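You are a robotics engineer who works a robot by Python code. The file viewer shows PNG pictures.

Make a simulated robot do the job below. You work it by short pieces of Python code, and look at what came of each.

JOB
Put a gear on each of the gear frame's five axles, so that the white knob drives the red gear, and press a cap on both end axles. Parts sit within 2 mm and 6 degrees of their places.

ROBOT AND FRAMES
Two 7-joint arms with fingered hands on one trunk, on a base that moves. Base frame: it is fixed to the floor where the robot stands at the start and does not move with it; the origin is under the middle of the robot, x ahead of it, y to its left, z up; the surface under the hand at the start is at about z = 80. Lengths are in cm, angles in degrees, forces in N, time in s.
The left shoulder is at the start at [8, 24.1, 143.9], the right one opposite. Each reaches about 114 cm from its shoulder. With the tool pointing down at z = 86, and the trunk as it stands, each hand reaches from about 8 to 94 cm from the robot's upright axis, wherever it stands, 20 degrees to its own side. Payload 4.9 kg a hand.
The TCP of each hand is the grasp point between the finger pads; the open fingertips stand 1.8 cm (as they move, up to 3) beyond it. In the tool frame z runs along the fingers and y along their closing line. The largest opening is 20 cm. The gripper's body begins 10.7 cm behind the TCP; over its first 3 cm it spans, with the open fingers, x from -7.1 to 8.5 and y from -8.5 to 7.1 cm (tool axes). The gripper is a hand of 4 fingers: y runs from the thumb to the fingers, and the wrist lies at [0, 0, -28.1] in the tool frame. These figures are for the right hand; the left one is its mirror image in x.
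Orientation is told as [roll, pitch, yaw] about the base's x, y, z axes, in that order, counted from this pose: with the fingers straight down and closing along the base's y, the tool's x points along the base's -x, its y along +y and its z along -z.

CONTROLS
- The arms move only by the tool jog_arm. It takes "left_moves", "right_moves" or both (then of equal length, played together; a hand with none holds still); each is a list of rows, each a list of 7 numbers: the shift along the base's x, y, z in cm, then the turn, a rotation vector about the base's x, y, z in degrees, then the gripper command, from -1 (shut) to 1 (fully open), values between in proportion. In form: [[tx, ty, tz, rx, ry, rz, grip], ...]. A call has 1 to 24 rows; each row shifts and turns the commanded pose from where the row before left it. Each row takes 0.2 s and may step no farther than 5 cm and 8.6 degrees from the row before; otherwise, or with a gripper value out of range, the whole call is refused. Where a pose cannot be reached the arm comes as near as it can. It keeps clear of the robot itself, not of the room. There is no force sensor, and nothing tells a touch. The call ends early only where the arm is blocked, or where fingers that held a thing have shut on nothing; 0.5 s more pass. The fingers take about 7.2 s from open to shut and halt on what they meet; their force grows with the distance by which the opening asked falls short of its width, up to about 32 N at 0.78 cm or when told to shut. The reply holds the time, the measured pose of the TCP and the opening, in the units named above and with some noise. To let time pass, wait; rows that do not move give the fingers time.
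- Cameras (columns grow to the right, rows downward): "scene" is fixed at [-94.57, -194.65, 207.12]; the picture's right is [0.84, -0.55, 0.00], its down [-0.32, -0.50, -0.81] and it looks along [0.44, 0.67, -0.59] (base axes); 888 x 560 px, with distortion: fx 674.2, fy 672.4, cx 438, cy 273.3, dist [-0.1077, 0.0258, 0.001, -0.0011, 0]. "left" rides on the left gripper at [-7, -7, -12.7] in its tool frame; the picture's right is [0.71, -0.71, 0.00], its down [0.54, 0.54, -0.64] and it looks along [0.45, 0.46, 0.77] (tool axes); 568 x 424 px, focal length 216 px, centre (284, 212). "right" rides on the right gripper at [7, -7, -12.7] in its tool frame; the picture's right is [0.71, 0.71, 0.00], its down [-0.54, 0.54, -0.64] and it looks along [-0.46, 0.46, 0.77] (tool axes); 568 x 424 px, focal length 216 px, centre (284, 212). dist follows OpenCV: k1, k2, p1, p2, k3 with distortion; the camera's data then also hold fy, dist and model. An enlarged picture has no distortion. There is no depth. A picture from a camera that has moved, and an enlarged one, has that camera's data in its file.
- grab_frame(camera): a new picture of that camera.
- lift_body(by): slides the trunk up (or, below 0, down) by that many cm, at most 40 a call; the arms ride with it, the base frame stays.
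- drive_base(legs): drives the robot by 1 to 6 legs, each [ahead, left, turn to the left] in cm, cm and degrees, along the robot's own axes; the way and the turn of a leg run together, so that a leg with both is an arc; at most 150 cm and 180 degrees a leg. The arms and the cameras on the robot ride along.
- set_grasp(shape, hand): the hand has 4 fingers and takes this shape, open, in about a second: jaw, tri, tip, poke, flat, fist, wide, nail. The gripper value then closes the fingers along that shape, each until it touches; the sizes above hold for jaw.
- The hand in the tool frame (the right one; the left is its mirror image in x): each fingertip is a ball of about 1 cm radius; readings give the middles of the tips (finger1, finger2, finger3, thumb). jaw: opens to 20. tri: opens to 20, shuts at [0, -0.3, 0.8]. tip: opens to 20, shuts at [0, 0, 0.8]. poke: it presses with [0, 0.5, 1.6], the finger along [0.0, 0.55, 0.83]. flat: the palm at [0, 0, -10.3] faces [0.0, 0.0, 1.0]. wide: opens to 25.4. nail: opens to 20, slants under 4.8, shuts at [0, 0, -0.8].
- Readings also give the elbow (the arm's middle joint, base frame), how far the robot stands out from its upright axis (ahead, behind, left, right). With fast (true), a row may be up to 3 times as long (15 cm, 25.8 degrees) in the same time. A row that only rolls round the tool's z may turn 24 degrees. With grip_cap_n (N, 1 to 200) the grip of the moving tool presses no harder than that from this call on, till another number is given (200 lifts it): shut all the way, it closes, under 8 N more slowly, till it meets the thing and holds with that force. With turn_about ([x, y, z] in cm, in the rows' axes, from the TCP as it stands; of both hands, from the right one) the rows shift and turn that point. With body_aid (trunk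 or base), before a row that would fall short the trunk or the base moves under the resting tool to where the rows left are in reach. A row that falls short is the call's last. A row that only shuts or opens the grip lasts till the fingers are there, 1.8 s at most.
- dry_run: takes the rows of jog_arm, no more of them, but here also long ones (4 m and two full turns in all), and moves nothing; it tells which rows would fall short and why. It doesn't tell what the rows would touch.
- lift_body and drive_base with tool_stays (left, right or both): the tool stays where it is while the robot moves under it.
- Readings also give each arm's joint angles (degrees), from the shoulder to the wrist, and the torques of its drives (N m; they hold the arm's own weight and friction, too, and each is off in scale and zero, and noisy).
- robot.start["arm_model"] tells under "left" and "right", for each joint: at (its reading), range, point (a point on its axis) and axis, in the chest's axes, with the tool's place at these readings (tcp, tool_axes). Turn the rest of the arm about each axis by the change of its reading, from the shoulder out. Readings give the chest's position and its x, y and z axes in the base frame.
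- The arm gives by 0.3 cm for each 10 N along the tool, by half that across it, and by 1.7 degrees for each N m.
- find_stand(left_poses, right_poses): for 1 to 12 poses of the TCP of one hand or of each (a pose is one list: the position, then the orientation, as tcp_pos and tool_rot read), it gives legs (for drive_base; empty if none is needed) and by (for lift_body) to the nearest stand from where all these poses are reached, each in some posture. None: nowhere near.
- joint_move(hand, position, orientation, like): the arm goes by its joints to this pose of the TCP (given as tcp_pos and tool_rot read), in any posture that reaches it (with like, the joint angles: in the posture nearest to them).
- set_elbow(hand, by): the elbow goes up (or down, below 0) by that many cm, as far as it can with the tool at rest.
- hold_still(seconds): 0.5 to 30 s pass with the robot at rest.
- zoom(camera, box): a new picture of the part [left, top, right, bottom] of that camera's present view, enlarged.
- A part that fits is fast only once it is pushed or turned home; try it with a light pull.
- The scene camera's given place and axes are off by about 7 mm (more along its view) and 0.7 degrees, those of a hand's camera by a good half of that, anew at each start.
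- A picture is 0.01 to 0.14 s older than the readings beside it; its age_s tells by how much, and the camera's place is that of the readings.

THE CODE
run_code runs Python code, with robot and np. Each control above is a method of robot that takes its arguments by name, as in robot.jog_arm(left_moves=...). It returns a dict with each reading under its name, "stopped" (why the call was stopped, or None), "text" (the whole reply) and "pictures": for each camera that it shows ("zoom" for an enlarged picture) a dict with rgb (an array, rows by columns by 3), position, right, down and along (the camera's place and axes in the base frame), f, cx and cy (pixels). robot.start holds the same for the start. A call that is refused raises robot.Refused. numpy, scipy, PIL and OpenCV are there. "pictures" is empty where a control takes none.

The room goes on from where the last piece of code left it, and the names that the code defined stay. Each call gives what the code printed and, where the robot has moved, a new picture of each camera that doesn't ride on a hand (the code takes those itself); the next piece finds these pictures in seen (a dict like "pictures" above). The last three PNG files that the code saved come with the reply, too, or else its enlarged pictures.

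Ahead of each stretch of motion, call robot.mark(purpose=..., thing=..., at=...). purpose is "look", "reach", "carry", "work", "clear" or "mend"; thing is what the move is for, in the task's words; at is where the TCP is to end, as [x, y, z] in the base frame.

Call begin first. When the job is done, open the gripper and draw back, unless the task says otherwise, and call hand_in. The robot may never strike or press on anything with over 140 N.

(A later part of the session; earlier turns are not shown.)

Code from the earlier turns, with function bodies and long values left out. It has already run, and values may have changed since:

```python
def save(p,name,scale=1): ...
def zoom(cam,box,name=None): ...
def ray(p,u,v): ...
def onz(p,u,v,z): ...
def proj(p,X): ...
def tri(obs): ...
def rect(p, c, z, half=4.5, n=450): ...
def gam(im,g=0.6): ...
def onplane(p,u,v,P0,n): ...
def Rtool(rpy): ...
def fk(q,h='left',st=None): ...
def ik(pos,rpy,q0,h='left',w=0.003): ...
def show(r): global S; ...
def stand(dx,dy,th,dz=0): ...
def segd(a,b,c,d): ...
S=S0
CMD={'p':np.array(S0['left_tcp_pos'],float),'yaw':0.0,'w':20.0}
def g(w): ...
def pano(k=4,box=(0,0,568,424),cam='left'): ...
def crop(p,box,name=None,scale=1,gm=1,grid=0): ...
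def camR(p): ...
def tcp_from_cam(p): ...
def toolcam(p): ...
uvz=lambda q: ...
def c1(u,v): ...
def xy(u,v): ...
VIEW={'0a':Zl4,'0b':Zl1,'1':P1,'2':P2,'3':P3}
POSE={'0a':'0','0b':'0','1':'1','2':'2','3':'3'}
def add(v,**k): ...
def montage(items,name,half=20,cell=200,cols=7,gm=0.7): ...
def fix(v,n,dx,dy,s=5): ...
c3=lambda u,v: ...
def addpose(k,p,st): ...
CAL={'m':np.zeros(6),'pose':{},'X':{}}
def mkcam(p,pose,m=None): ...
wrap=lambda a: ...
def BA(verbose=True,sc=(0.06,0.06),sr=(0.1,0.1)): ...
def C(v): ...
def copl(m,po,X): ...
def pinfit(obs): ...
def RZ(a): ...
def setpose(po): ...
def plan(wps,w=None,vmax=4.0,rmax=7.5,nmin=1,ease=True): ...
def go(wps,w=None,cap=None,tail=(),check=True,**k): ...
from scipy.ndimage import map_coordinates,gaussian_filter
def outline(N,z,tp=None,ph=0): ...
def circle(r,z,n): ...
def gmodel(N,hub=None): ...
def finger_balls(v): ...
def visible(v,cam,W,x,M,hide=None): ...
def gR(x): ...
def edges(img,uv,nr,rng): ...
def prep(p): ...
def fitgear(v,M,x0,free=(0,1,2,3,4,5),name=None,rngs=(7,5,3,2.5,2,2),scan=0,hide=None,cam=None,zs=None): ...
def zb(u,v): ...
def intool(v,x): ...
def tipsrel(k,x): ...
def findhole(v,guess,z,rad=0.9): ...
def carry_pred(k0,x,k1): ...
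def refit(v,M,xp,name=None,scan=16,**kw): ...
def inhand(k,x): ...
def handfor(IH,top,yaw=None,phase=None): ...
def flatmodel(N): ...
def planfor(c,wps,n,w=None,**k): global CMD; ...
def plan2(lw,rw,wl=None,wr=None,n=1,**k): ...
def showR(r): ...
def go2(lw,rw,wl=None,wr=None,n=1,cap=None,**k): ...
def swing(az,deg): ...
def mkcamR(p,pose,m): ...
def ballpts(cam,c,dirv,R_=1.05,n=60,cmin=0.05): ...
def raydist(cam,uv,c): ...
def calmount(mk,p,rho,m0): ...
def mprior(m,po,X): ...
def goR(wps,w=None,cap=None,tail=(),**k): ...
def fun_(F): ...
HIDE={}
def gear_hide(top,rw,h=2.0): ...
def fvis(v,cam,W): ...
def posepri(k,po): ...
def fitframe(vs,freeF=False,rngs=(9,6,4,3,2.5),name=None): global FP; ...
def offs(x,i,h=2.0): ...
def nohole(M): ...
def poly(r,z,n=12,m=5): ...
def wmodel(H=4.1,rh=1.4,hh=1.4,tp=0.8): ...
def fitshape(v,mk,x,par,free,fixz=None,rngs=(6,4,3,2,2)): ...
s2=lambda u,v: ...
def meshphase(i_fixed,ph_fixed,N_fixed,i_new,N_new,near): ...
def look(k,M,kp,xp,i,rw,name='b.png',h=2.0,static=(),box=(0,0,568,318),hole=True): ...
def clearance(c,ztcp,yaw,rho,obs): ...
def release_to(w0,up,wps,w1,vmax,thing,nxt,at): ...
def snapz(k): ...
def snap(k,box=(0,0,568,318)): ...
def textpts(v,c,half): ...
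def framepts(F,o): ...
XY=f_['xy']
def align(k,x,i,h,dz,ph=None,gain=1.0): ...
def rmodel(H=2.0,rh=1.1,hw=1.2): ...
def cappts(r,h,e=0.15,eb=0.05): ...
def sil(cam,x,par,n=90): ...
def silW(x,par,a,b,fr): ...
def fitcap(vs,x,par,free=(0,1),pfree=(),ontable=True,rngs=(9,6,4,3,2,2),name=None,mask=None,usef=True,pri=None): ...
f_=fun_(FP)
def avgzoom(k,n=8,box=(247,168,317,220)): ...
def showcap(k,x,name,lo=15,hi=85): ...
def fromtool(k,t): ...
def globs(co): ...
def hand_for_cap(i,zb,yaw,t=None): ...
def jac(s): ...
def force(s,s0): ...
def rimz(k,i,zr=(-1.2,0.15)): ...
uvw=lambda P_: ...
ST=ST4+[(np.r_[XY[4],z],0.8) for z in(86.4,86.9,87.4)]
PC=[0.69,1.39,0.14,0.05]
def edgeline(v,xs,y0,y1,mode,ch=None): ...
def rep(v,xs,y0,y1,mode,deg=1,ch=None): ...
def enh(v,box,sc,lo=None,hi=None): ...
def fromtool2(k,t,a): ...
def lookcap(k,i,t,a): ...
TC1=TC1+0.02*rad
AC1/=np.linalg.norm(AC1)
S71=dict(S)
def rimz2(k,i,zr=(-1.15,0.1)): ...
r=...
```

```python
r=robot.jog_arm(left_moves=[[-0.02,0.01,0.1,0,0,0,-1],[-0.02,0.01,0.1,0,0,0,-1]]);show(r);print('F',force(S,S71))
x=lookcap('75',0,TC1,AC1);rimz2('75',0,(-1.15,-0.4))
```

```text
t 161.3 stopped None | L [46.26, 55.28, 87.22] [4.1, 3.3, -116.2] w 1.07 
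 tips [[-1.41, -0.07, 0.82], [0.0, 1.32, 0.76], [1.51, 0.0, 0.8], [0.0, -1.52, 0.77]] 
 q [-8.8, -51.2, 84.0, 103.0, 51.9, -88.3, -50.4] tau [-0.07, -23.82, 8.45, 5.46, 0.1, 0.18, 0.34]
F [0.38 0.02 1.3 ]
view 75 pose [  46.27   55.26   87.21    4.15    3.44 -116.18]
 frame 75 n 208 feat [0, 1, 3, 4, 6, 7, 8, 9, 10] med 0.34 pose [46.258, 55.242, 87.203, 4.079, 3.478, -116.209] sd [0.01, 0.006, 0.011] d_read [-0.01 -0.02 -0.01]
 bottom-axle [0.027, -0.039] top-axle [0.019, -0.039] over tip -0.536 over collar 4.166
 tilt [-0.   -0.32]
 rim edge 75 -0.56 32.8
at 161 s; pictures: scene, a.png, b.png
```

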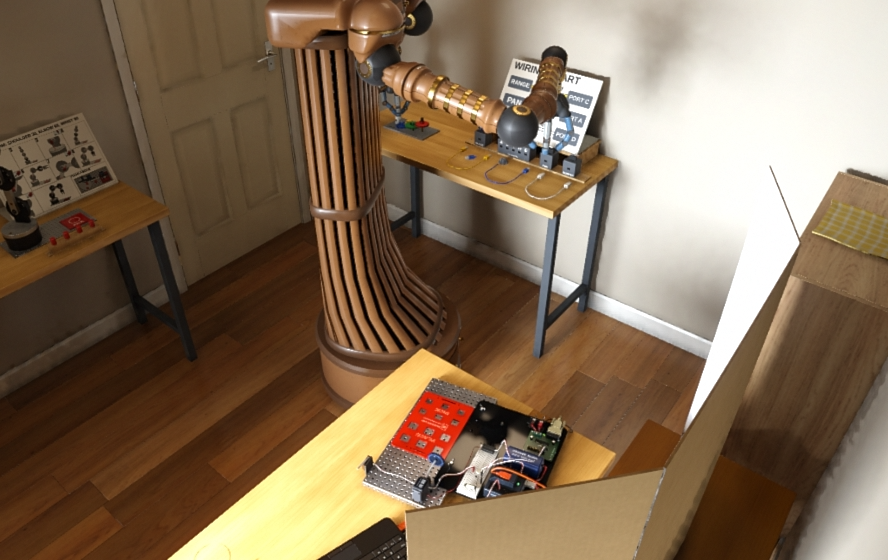

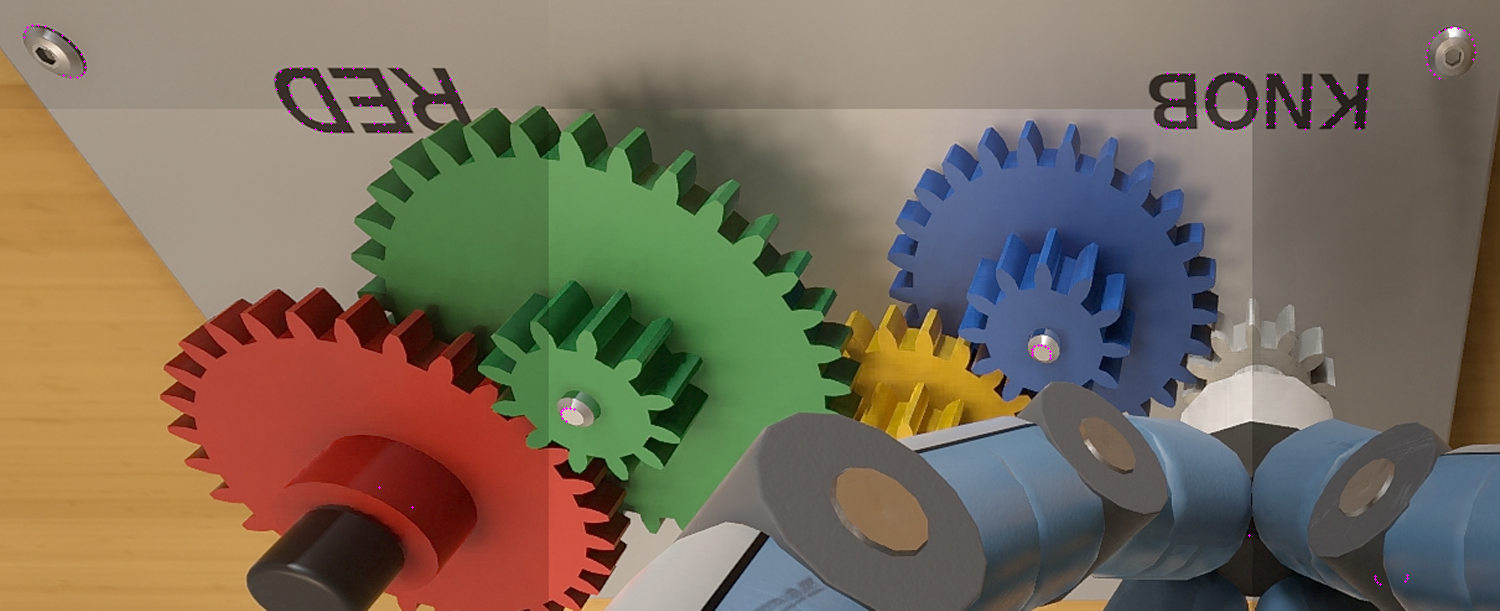

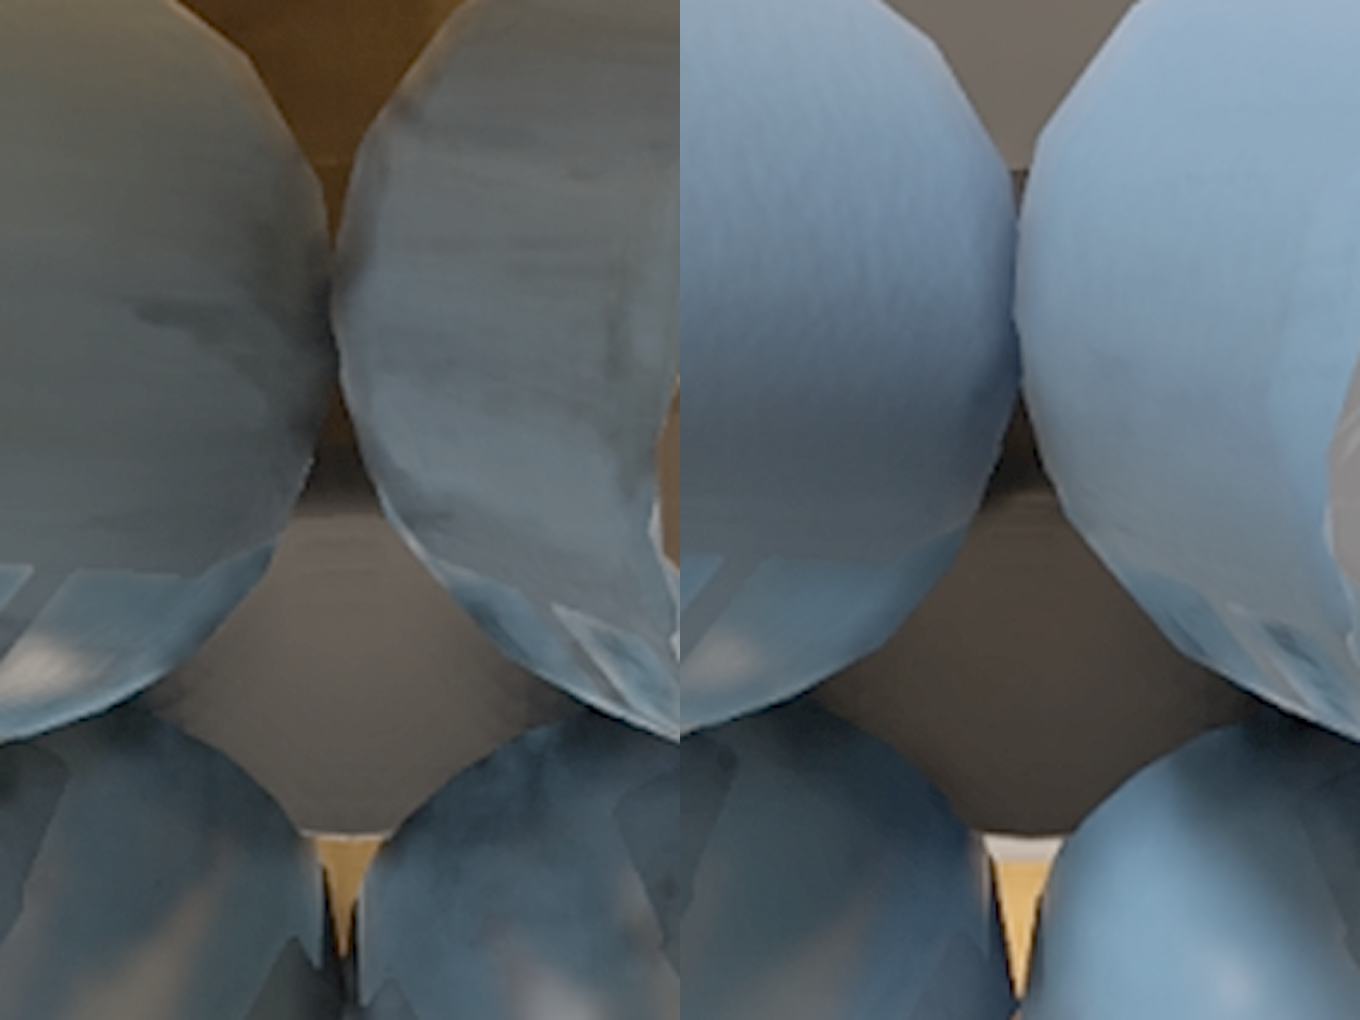

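```python
S75=dict(S);print('74 rel free',force(VIEW['74']['S'],S75),'red 63 rel free',force(VIEW['63']['S'],VIEW['64']['S']))
robot.mark(purpose='mend',thing='cap',at=[46.23,55.28,88.35])
r=robot.jog_arm(left_moves=[[-0.02,0.03,0.25,0,0,0,-1],[-0.01,0.01,0.55,0,0,0,-1],[0,0,0.35,0,0,0,-1]]);show(r);print('F',force(S,S75))
x=lookcap('76',0,TC1,AC1)
```

```text
74 rel free [-1.95  1.55 -2.86] red 63 rel free [ 0.45  0.72 -5.47]
t 162.2 stopped None | L [46.39, 55.32, 88.4] [4.0, 3.5, -116.2] w 1.07 
 tips [[-1.41, -0.07, 0.82], [-0.02, 1.29, 0.82], [1.51, 0.0, 0.8], [0.0, -1.52, 0.77]] 
 q [-8.8, -51.7, 84.7, 104.0, 52.6, -89.1, -50.0] tau [-1.03, -24.61, 8.57, 5.41, 0.03, 0.1, 0.35]
F [ 0.12 -0.13 -0.37]
view 76 pose [  46.19   55.27   88.36    4.07    3.53 -116.18]
 frame 76 n 212 feat [1, 3, 4, 6, 7, 9, 10] med 0.37 pose [46.22, 55.286, 88.29, 4.063, 3.537, -116.185] sd [0.01, 0.005, 0.01] d_read [-0.    0.01 -0.08]
 bottom-axle [-0.011, 0.007] top-axle [-0.019, 0.006] over tip 0.551 over collar 5.253
 tilt [ 0.06 -0.33]
at 162 s; pictures: scene, a.png, b.png
```

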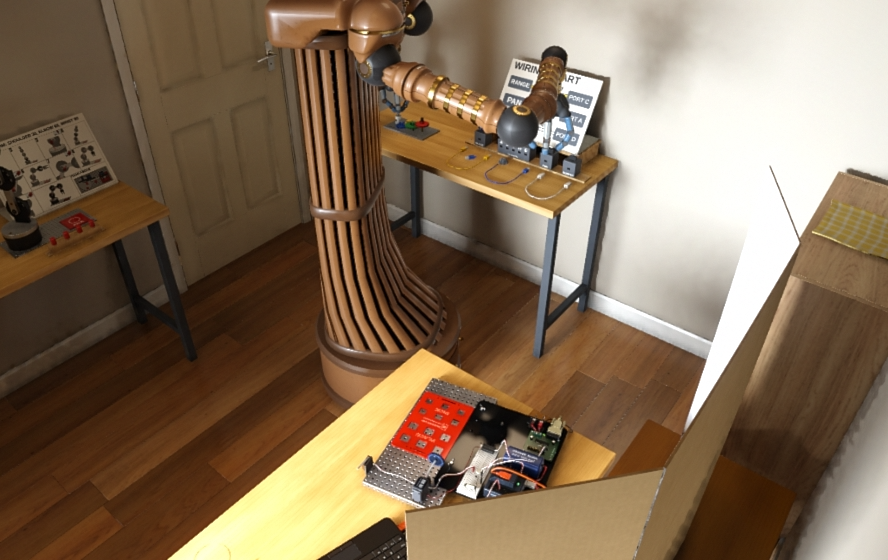

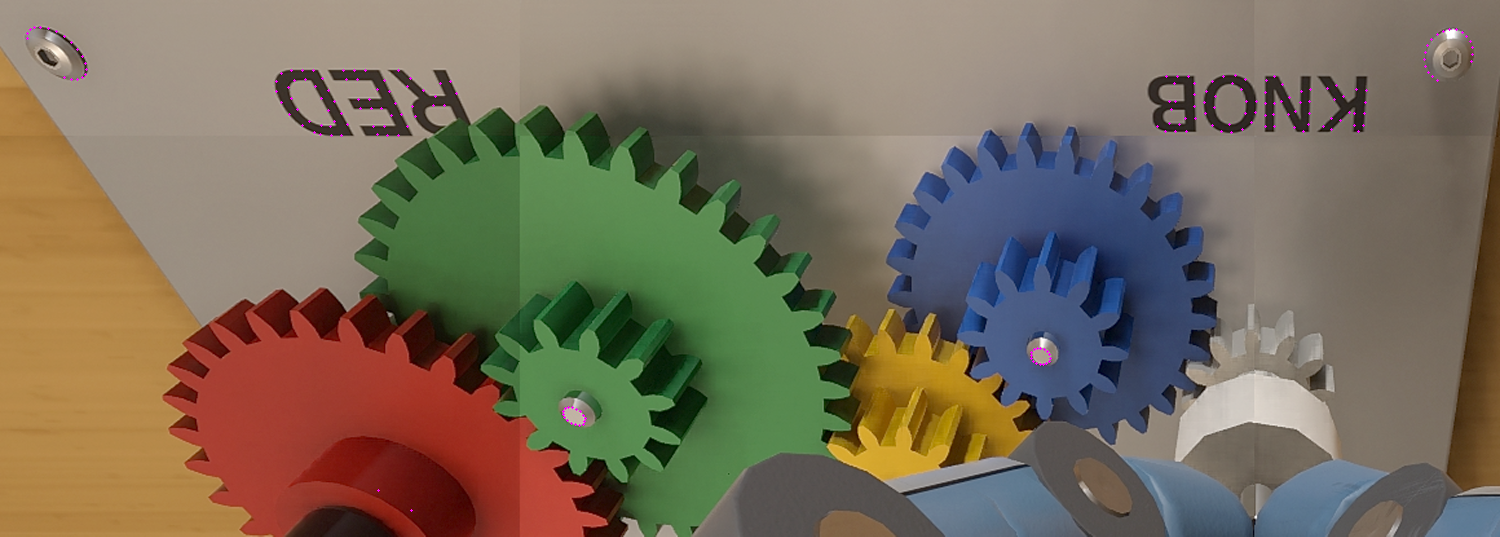

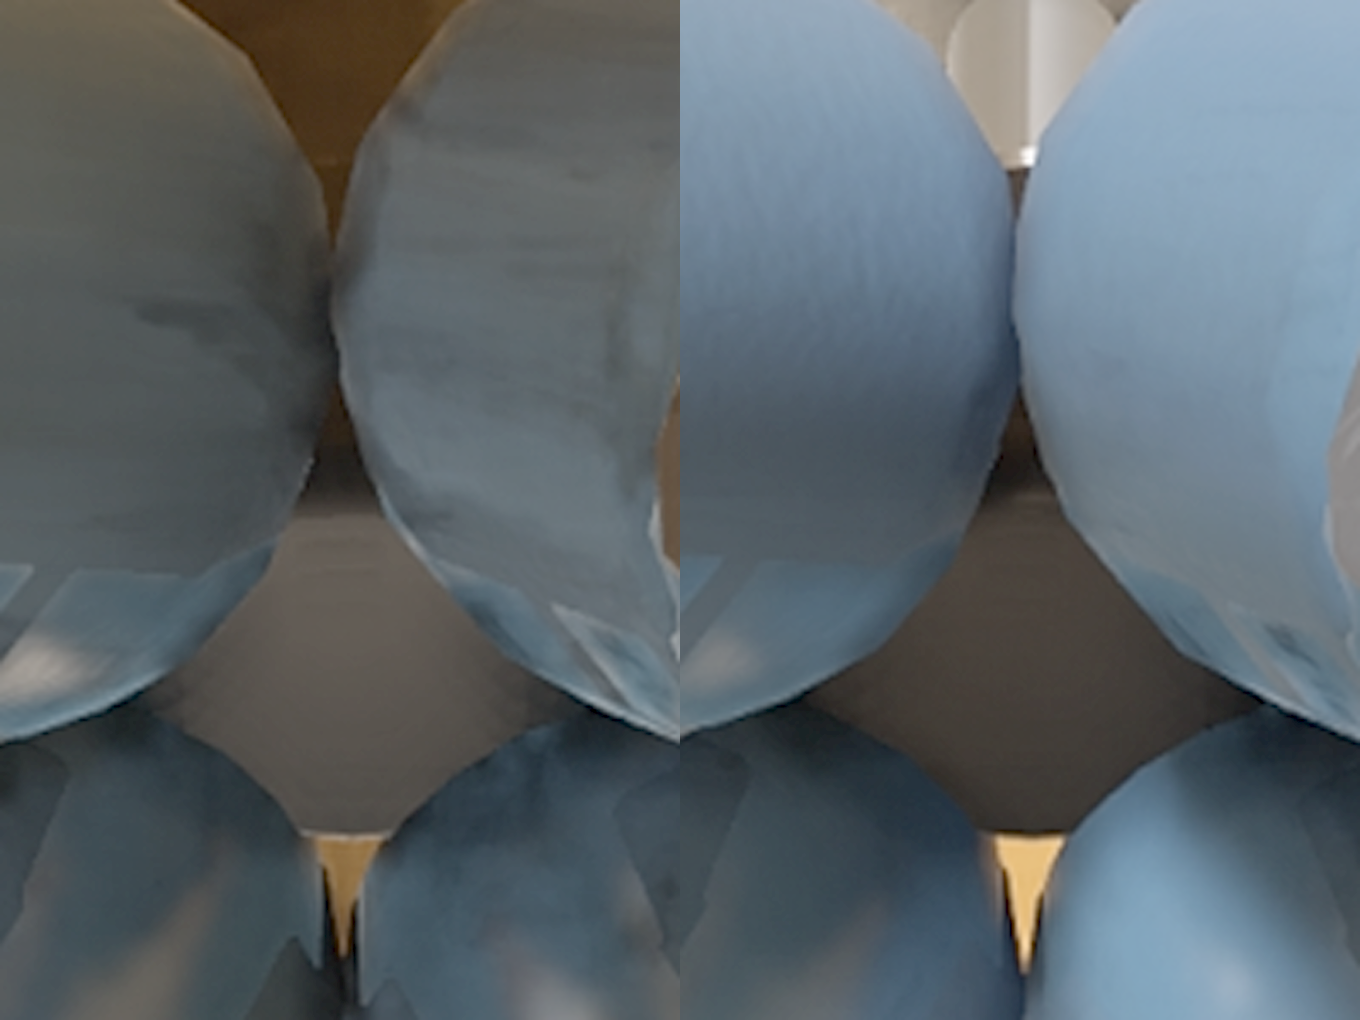

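```python
TC1=TC1+[0,0,0.03];S76=dict(S)
robot.mark(purpose='work',thing='cap',at=[46.22,55.28,86.7])
r=robot.jog_arm(left_moves=[[0,0,-0.25,0,0,0,-1],[0,0,-0.3,0,0,0,-1],[0,0,-0.2,0,0,0,-1],[0,0,-0.15,0,0,0,-1]]);show(r);print('F',force(S,S76))
x=lookcap('77',0,TC1,AC1);rimz2('77',0)
```

```text
t 163.9 stopped None | L [46.32, 55.26, 87.57] [4.1, 3.4, -116.2] w 1.07 
 tips [[-1.41, -0.07, 0.82], [-0.02, 1.29, 0.82], [1.51, 0.0, 0.8], [0.0, -1.52, 0.77]] 
 q [-8.9, -51.4, 84.2, 103.2, 52.2, -88.4, -50.3] tau [-0.44, -24.57, 8.29, 5.85, -0.04, 0.28, 0.32]
F [-0.36 -0.07  0.05]
view 77 pose [  46.31   55.23   87.5     4.12    3.42 -116.22]
 frame 77 n 207 feat [1, 3, 4, 6, 7, 8, 9, 10] med 0.36 pose [46.282, 55.304, 87.425, 4.095, 3.44, -116.209] sd [0.007, 0.006, 0.012] d_read [-0.03  0.07 -0.08]
 bottom-axle [0.053, 0.023] top-axle [0.046, 0.024] over tip -0.344 over collar 4.358
 tilt [-0.05 -0.31]
 rim edge 77 -0.31 45.1
at 164 s; pictures: scene, a.png, b.png
```

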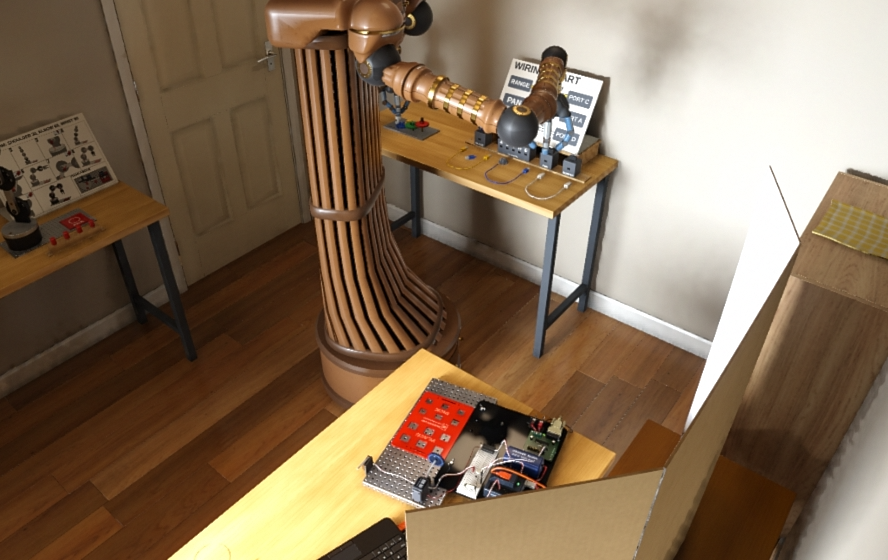

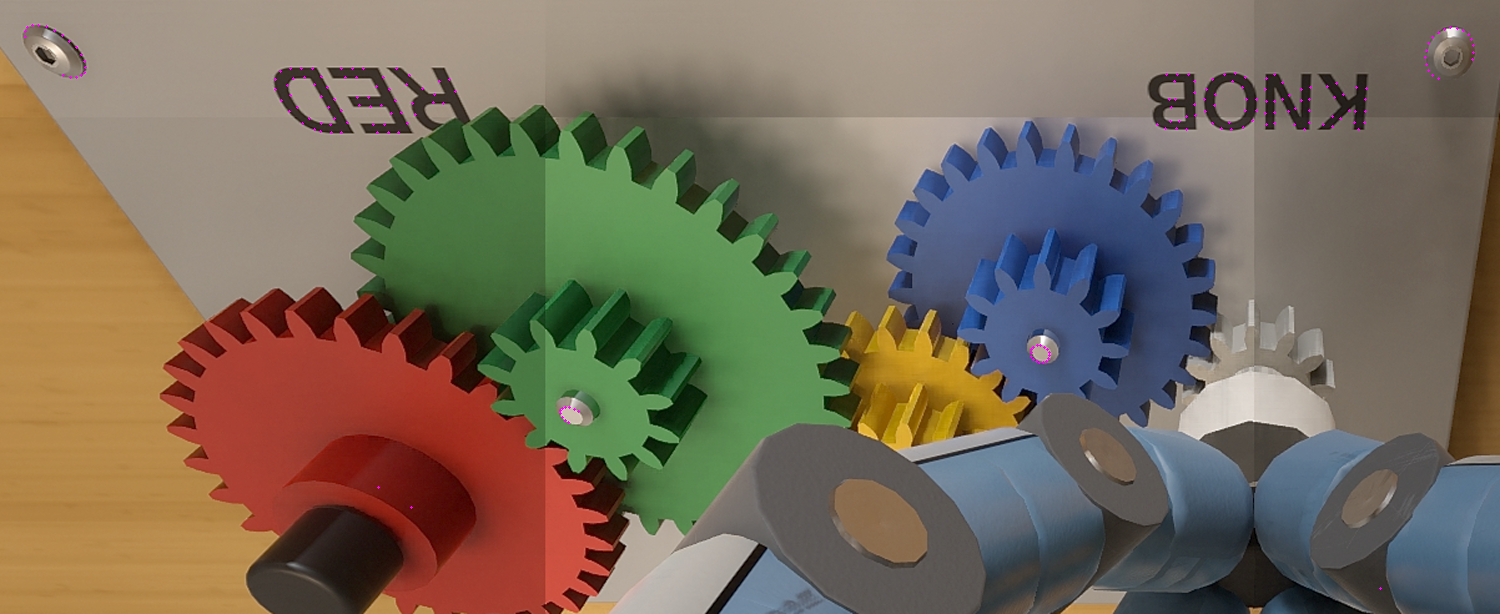

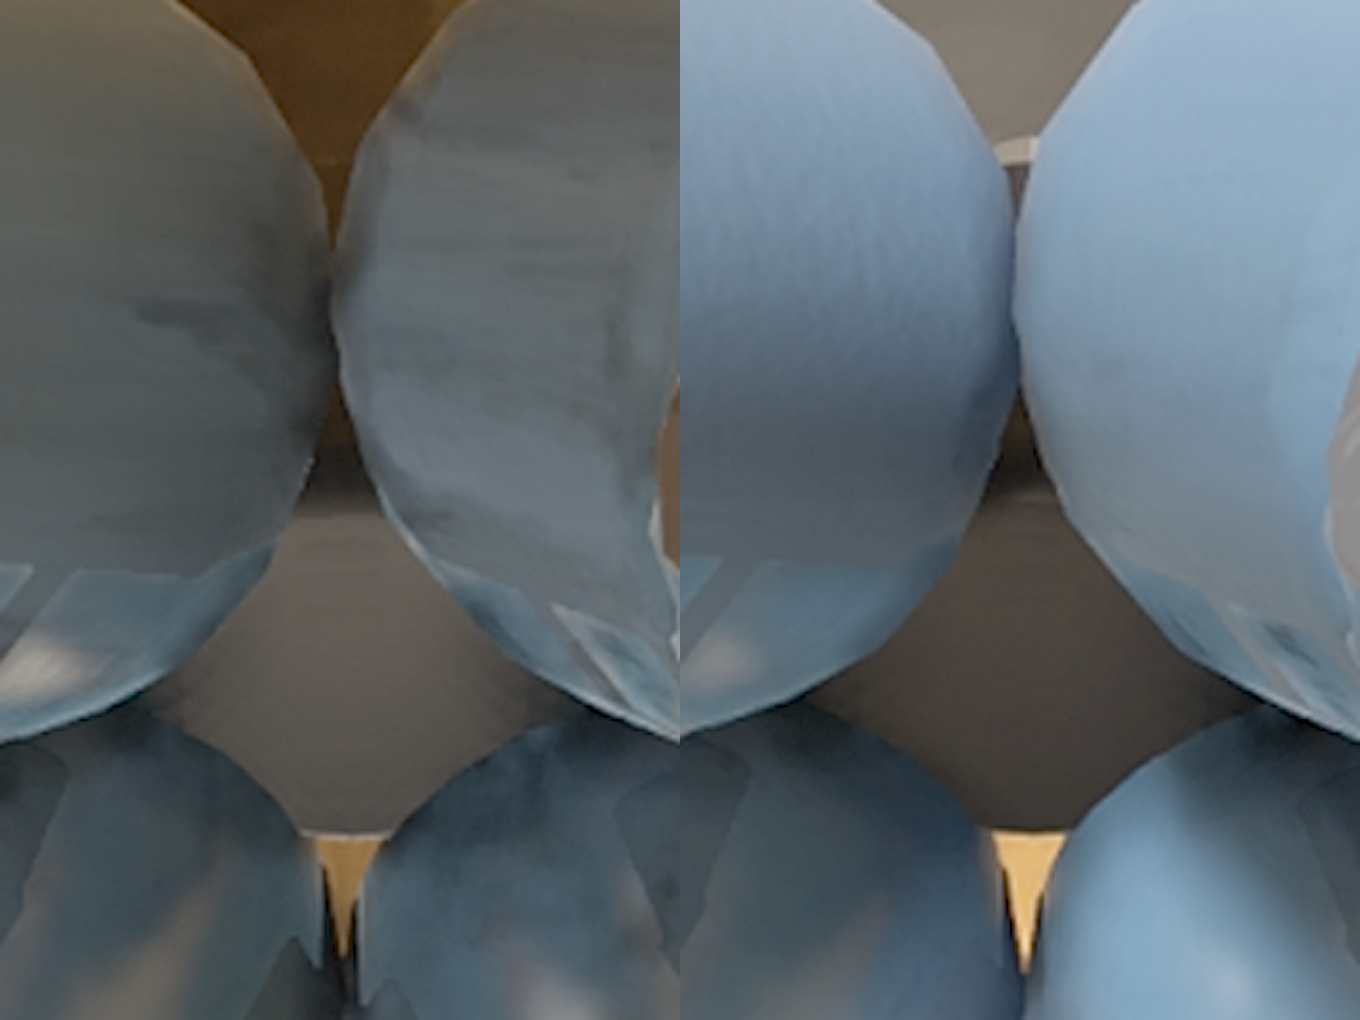

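```python
S77=dict(S);SF=dict(S77);SF['left_joint torques']=list(np.mean([s['left_joint torques'] for s in(S75,S76,S77)],0))
r=robot.jog_arm(left_moves=[[-0.04,-0.01,-0.15,0,0,0,-1],[-0.02,0,-0.25,0,0,0,-1],[0,0,-0.25,0,0,0,-1],[0,0,-0.3,0,0,0,-1],[0,0,-0.3,0,0,0,-1],[0,0,-0.25,0,0,0,-1],[0,0,-0.15,0,0,0,-1]],grip_cap_n=16);show(r);print('F',force(S,SF))
x=lookcap('78',0,TC1,AC1);rimz2('78',0,(-1.15,-0.5))
```

```text
t 165.5 stopped None | L [46.12, 55.31, 86.78] [4.2, 3.7, -116.2] w 1.08 
 tips [[-1.25, -0.03, 0.69], [-0.02, 1.29, 0.82], [1.42, 0.0, 0.73], [-0.01, -1.39, 0.73]] 
 q [-8.7, -51.0, 83.6, 102.4, 51.6, -87.3, -50.8] tau [-0.21, -19.36, 2.81, 2.11, -0.19, -0.59, 0.3]
F [ 0.65  0.97 13.99]
view 78 pose [  46.15   55.3    86.77    4.27    3.83 -116.25]
 frame 78 n 207 feat [0, 3, 4, 6, 7, 8, 9, 10] med 0.32 pose [46.182, 55.293, 86.687, 4.324, 3.801, -116.235] sd [0.009, 0.006, 0.012] d_read [ 0.04 -0.01 -0.09]
 bottom-axle [-0.034, 0.02] top-axle [-0.05, 0.015] over tip -1.082 over collar 3.62
 tilt [ 0.18 -0.68]
 rim edge 78 -0.9 6.2
at 166 s; pictures: scene, a.png, b.png
```

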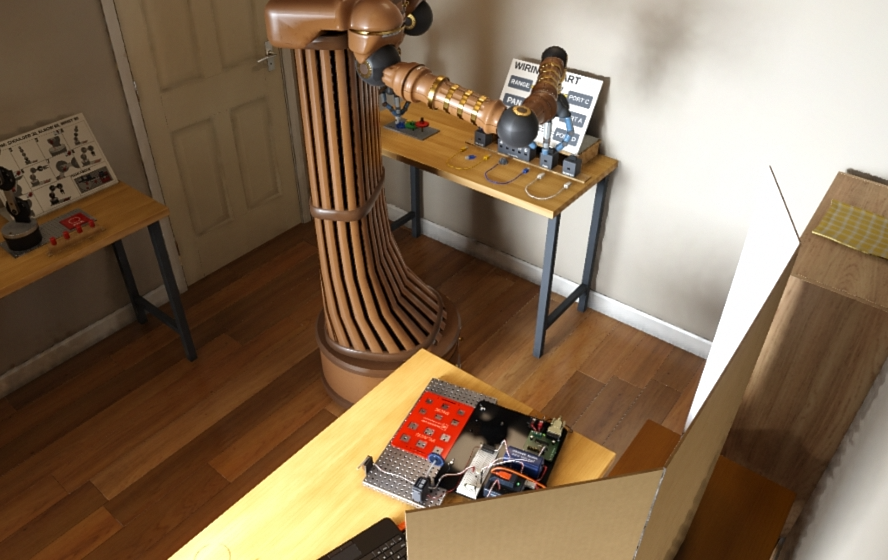

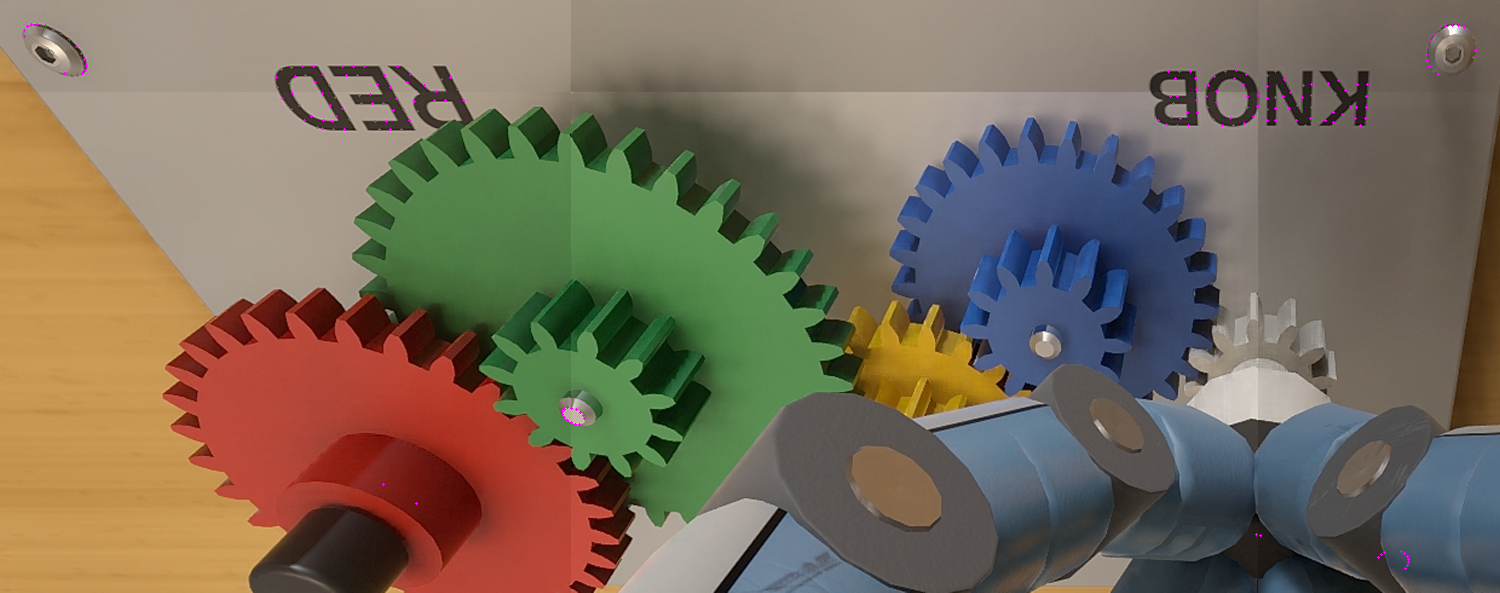

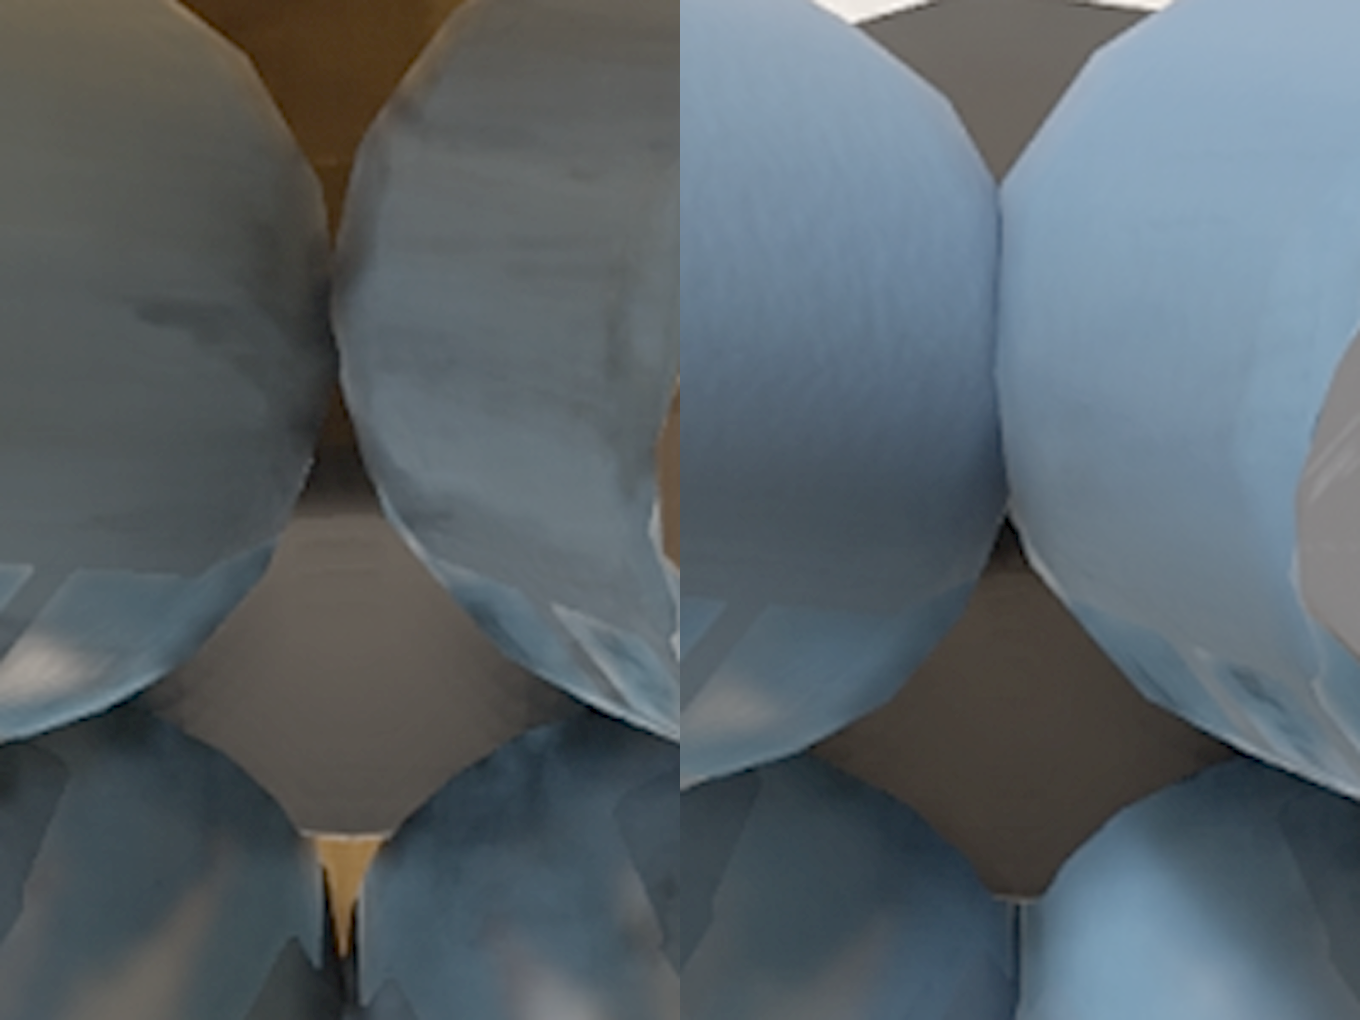

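```python
r=robot.jog_arm(left_moves=[[0,0,0.3,0,0,0,-1],[0,0,0.4,0,0,0,-1],[0,0,0.2,0,0,0,-1]],grip_cap_n=7);show(r);F_=force(S,SF);print('F',F_)
for _ in range(3):
    if F_[2]<-2.2: break
    dz=float(np.clip((F_[2]+3.0)*0.045,0.06,0.3));print('dz',dz)
    r=robot.jog_arm(left_moves=[[0,0,dz,0,0,0,-1]]);show(r);F_=force(S,SF);print('F',F_)
x=lookcap('79',0,TC1,AC1);rimz2('79',0,(-1.15,-0.2))
```

```text
t 166.6 stopped None | L [46.28, 55.27, 87.05] [4.1, 3.4, -116.2] w 1.08 
 tips [[-1.32, -0.02, 0.8], [-0.04, 1.41, 0.76], [1.5, -0.03, 0.79], [-0.03, -1.56, 0.75]] 
 q [-8.8, -51.2, 83.7, 102.6, 51.9, -87.8, -50.5] tau [-0.32, -23.94, 8.69, 5.68, -0.3, 0.59, 0.36]
F [-1.05 -1.31  0.66]
dz 0.16489700792235462
t 167.1 stopped None | L [46.27, 55.25, 87.07] [4.1, 3.4, -116.2] w 1.08 
 tips [[-1.32, -0.02, 0.8], [-0.04, 1.41, 0.76], [1.5, -0.03, 0.79], [0.07, -1.5, 0.82]] 
 q [-8.7, -51.2, 83.7, 102.7, 51.9, -87.8, -50.5] tau [-0.01, -24.53, 8.61, 5.94, -0.04, 0.18, 0.36]
F [ 0.22  0.04 -0.86]
dz 0.09614688425345132
t 167.5 stopped None | L [46.25, 55.3, 86.98] [4.1, 3.4, -116.2] w 1.08 
 tips [[-1.32, -0.02, 0.8], [-0.04, 1.41, 0.76], [1.5, -0.03, 0.79], [0.07, -1.5, 0.82]] 
 q [-8.7, -51.2, 83.7, 102.8, 51.9, -87.9, -50.5] tau [0.2, -25.33, 9.43, 5.81, 0.09, 0.04, 0.29]
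F [ 0.97  0.1  -2.56]
view 79 pose [  46.15   55.27   87.01    4.09    3.42 -116.18]
 frame 79 n 214 feat [0, 1, 3, 4, 6, 7, 8, 9, 10] med 0.3 pose [46.22, 55.294, 86.874, 4.074, 3.436, -116.198] sd [0.006, 0.005, 0.011] d_read [ 0.05  0.02 -0.13]
 bottom-axle [-0.009, 0.013] top-axle [-0.016, 0.014] over tip -0.894 over collar 3.807
 tilt [-0.04 -0.29]
 rim edge 79 -0.88 41.4
at 167 s; pictures: scene, a.png, b.png
```

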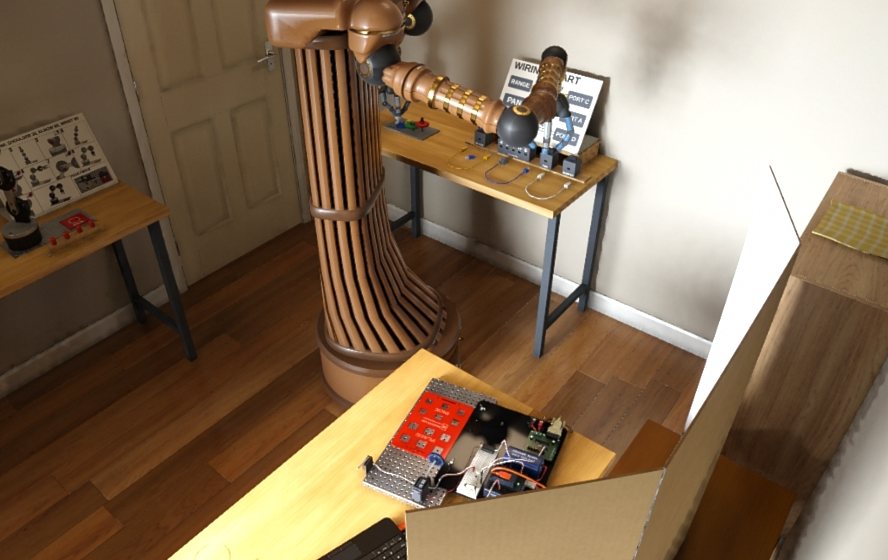

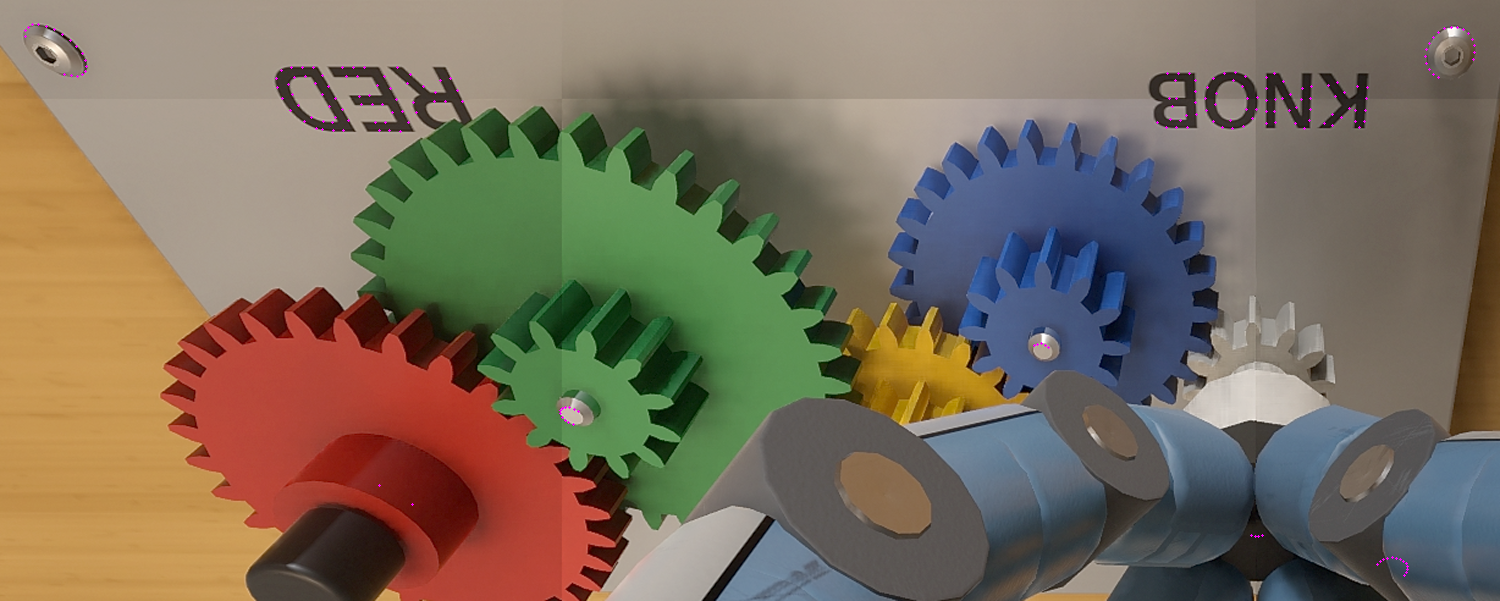

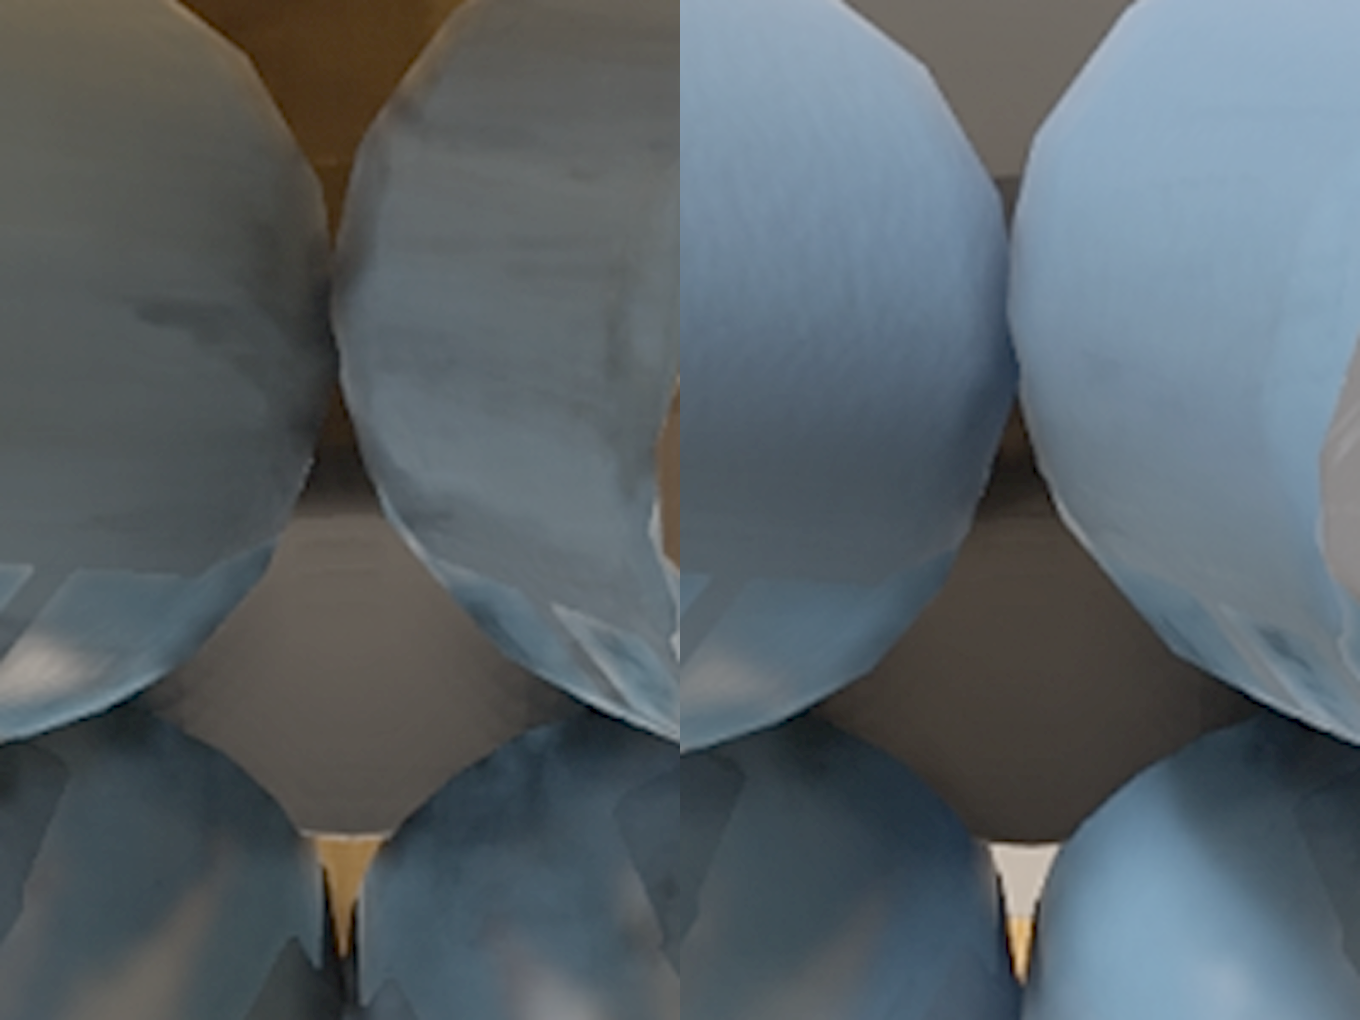

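```python
r=robot.grab_frame(camera='left');print([k for k in r]);print(r['text'][:300])
Fs=[]
if 'left_joint torques' in r:
    for _ in range(12): Fs.append(force(robot.grab_frame(camera='left'),SF))
else:
    for _ in range(2):
        r=robot.hold_still(seconds=0.5);show(r);Fs.append(force(S,SF))
print(np.array(Fs),np.mean(Fs,0))
for k in('70','71','72','75','76','77'): print(k,force(VIEW[k]['S'],SF))
```

```text
['stopped', 'text', 'taken', 'pictures']
taken
t 168.0 stopped None | L [46.25, 55.3, 86.98] [4.1, 3.4, -116.2] w 1.08 
 tips [[-1.32, -0.02, 0.8], [-0.04, 1.41, 0.76], [1.5, -0.03, 0.79], [0.07, -1.5, 0.82]] 
 q [-8.7, -51.2, 83.7, 102.8, 51.9, -87.9, -50.5] tau [-0.06, -24.87, 9.22, 6.22, 0.09, 0.06, 0.32]
t 168.5 stopped None | L [46.25, 55.3, 86.98] [4.1, 3.4, -116.2] w 1.08 
 tips [[-1.32, -0.02, 0.8], [-0.04, 1.41, 0.76], [1.5, -0.03, 0.79], [0.07, -1.5, 0.82]] 
 q [-8.7, -51.2, 83.7, 102.8, 51.9, -87.8, -50.5] tau [-0.15, -24.92, 8.83, 5.94, 0.04, 0.05, 0.37]
[[ 0.62  0.44 -2.59]
 [ 0.64  0.31 -1.62]] [ 0.63  0.38 -2.11]
70 [ 0.35 -0.19 -0.21]
71 [-0.33  0.09 -1.08]
72 [ 0.3  -0.1   0.46]
75 [0.04 0.11 0.23]
76 [ 0.16 -0.02 -0.14]
77 [-0.2  -0.09 -0.09]
at 168 s; pictures: scene
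```

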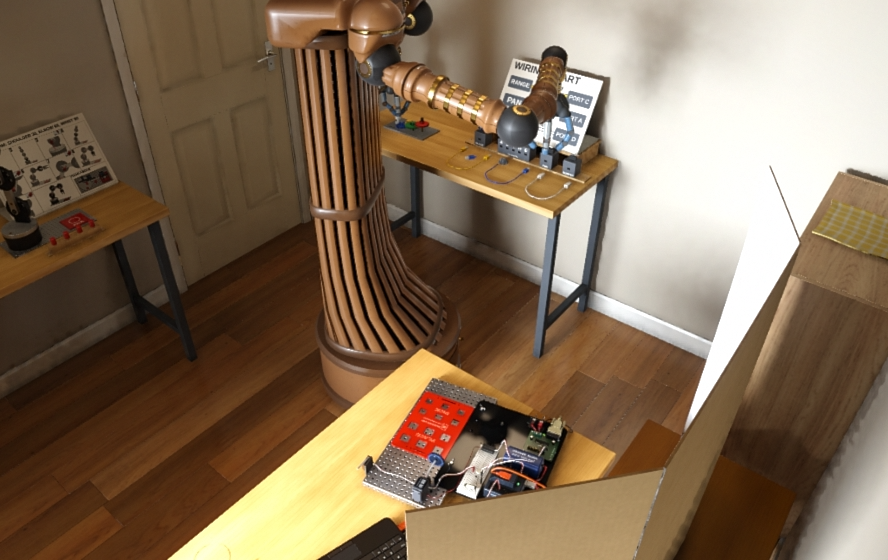

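```python
setpose(CAL['pose']['79']);CMD['p'][2]=86.94
release_to(2.6,3.6,None,None,None,'cap',None,None)
ST=ST+[(np.r_[XY[0],z],0.8) for z in(85.3,85.8,86.3)]
p=snap('80');HIDE['80']=list(ST);fitframe(['80'],rngs=(10,7,4,3,2))
xC0,_=fitcap(['80z'],np.r_[XY[0],86.27,0,0,0],PC,free=(2,),ontable=False,name='b.png')
crop(p,(0,0,2272,1300),'a.png',0.6,0.7)
for k in('64','80'):
    VIEW[k+'a']=dict(VIEW[k+'z']);VIEW[k+'a']['rgbf']=np.asarray(VIEW[k+'z']['rgb'],float);POSE[k+'a']=k
rimz2('64',4,(-1.15,-0.5));rimz2('63',4,(-1.15,-0.5));rimz2('62',4,(-1.15,-0.5));rimz2('80',0,(-1.15,-0.5))
xC4,_=fitcap(['64z','77'],np.r_[XY[4],87.38,0,0,0],PC,free=(0,1,2),ontable=False,name='c.png',rngs=(5,4,3,2,2))
xC4,_=fitcap(['64z','70','77','79'],np.r_[XY[4],87.38,0,0,0],PC,free=(0,1,2,3,4),ontable=False,rngs=(5,4,3,2,2))
print(XY[4],XY[0],f_['tz'])
```

```text
t 170.5 stopped None | L [46.0, 55.24, 90.79] [4.1, 3.6, -116.3] w 2.52 
 tips [[-2.26, -0.05, 0.83], [-0.03, 2.18, 0.92], [2.24, -0.02, 0.84], [0.09, -2.25, 0.81]] 
 q [-8.8, -53.2, 85.8, 106.1, 54.3, -90.9, -48.9] tau [-1.27, -24.56, 9.15, 5.26, 0.01, 0.09, 0.29]
view 80 pose [  46.04   55.24   90.76    4.15    3.6  -116.26]
 frame 80 n 210 feat [1, 3, 6, 7, 9, 10] med 0.31 pose [46.054, 55.27, 90.631, 4.104, 3.657, -116.233] sd [0.011, 0.009, 0.014] d_read [ 0.02  0.03 -0.14]
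cap ['80z'] [46.205, 55.39, 86.268, 0.0, 0.0, 0.0] [0.69, 1.39, 0.14, 0.05] sd [0.007] n 86 med 0.27
 rim edge 64 -0.9 9.6
 rim edge 63 -0.87 16.4
 rim edge 62 -0.9 11.5
 rim edge 80 -0.87 16.4
cap ['64z', '77'] [50.672, 42.28, 87.367, 0.0, 0.0, 0.0] [0.69, 1.39, 0.14, 0.05] sd [0.003, 0.002, 0.004] n 154 med 0.31
cap ['64z', '70', '77', '79'] [50.652, 42.296, 87.364, -0.947, -1.689, 0.0] [0.69, 1.39, 0.14, 0.05] sd [0.008, 0.006, 0.003, 0.349, 0.449] n 334 med 0.3
[50.69 42.27] [46.2  55.39] [85.74 83.29 84.24 85.25 86.85]
at 170 s; pictures: scene, b.png, a.png, c.png
```

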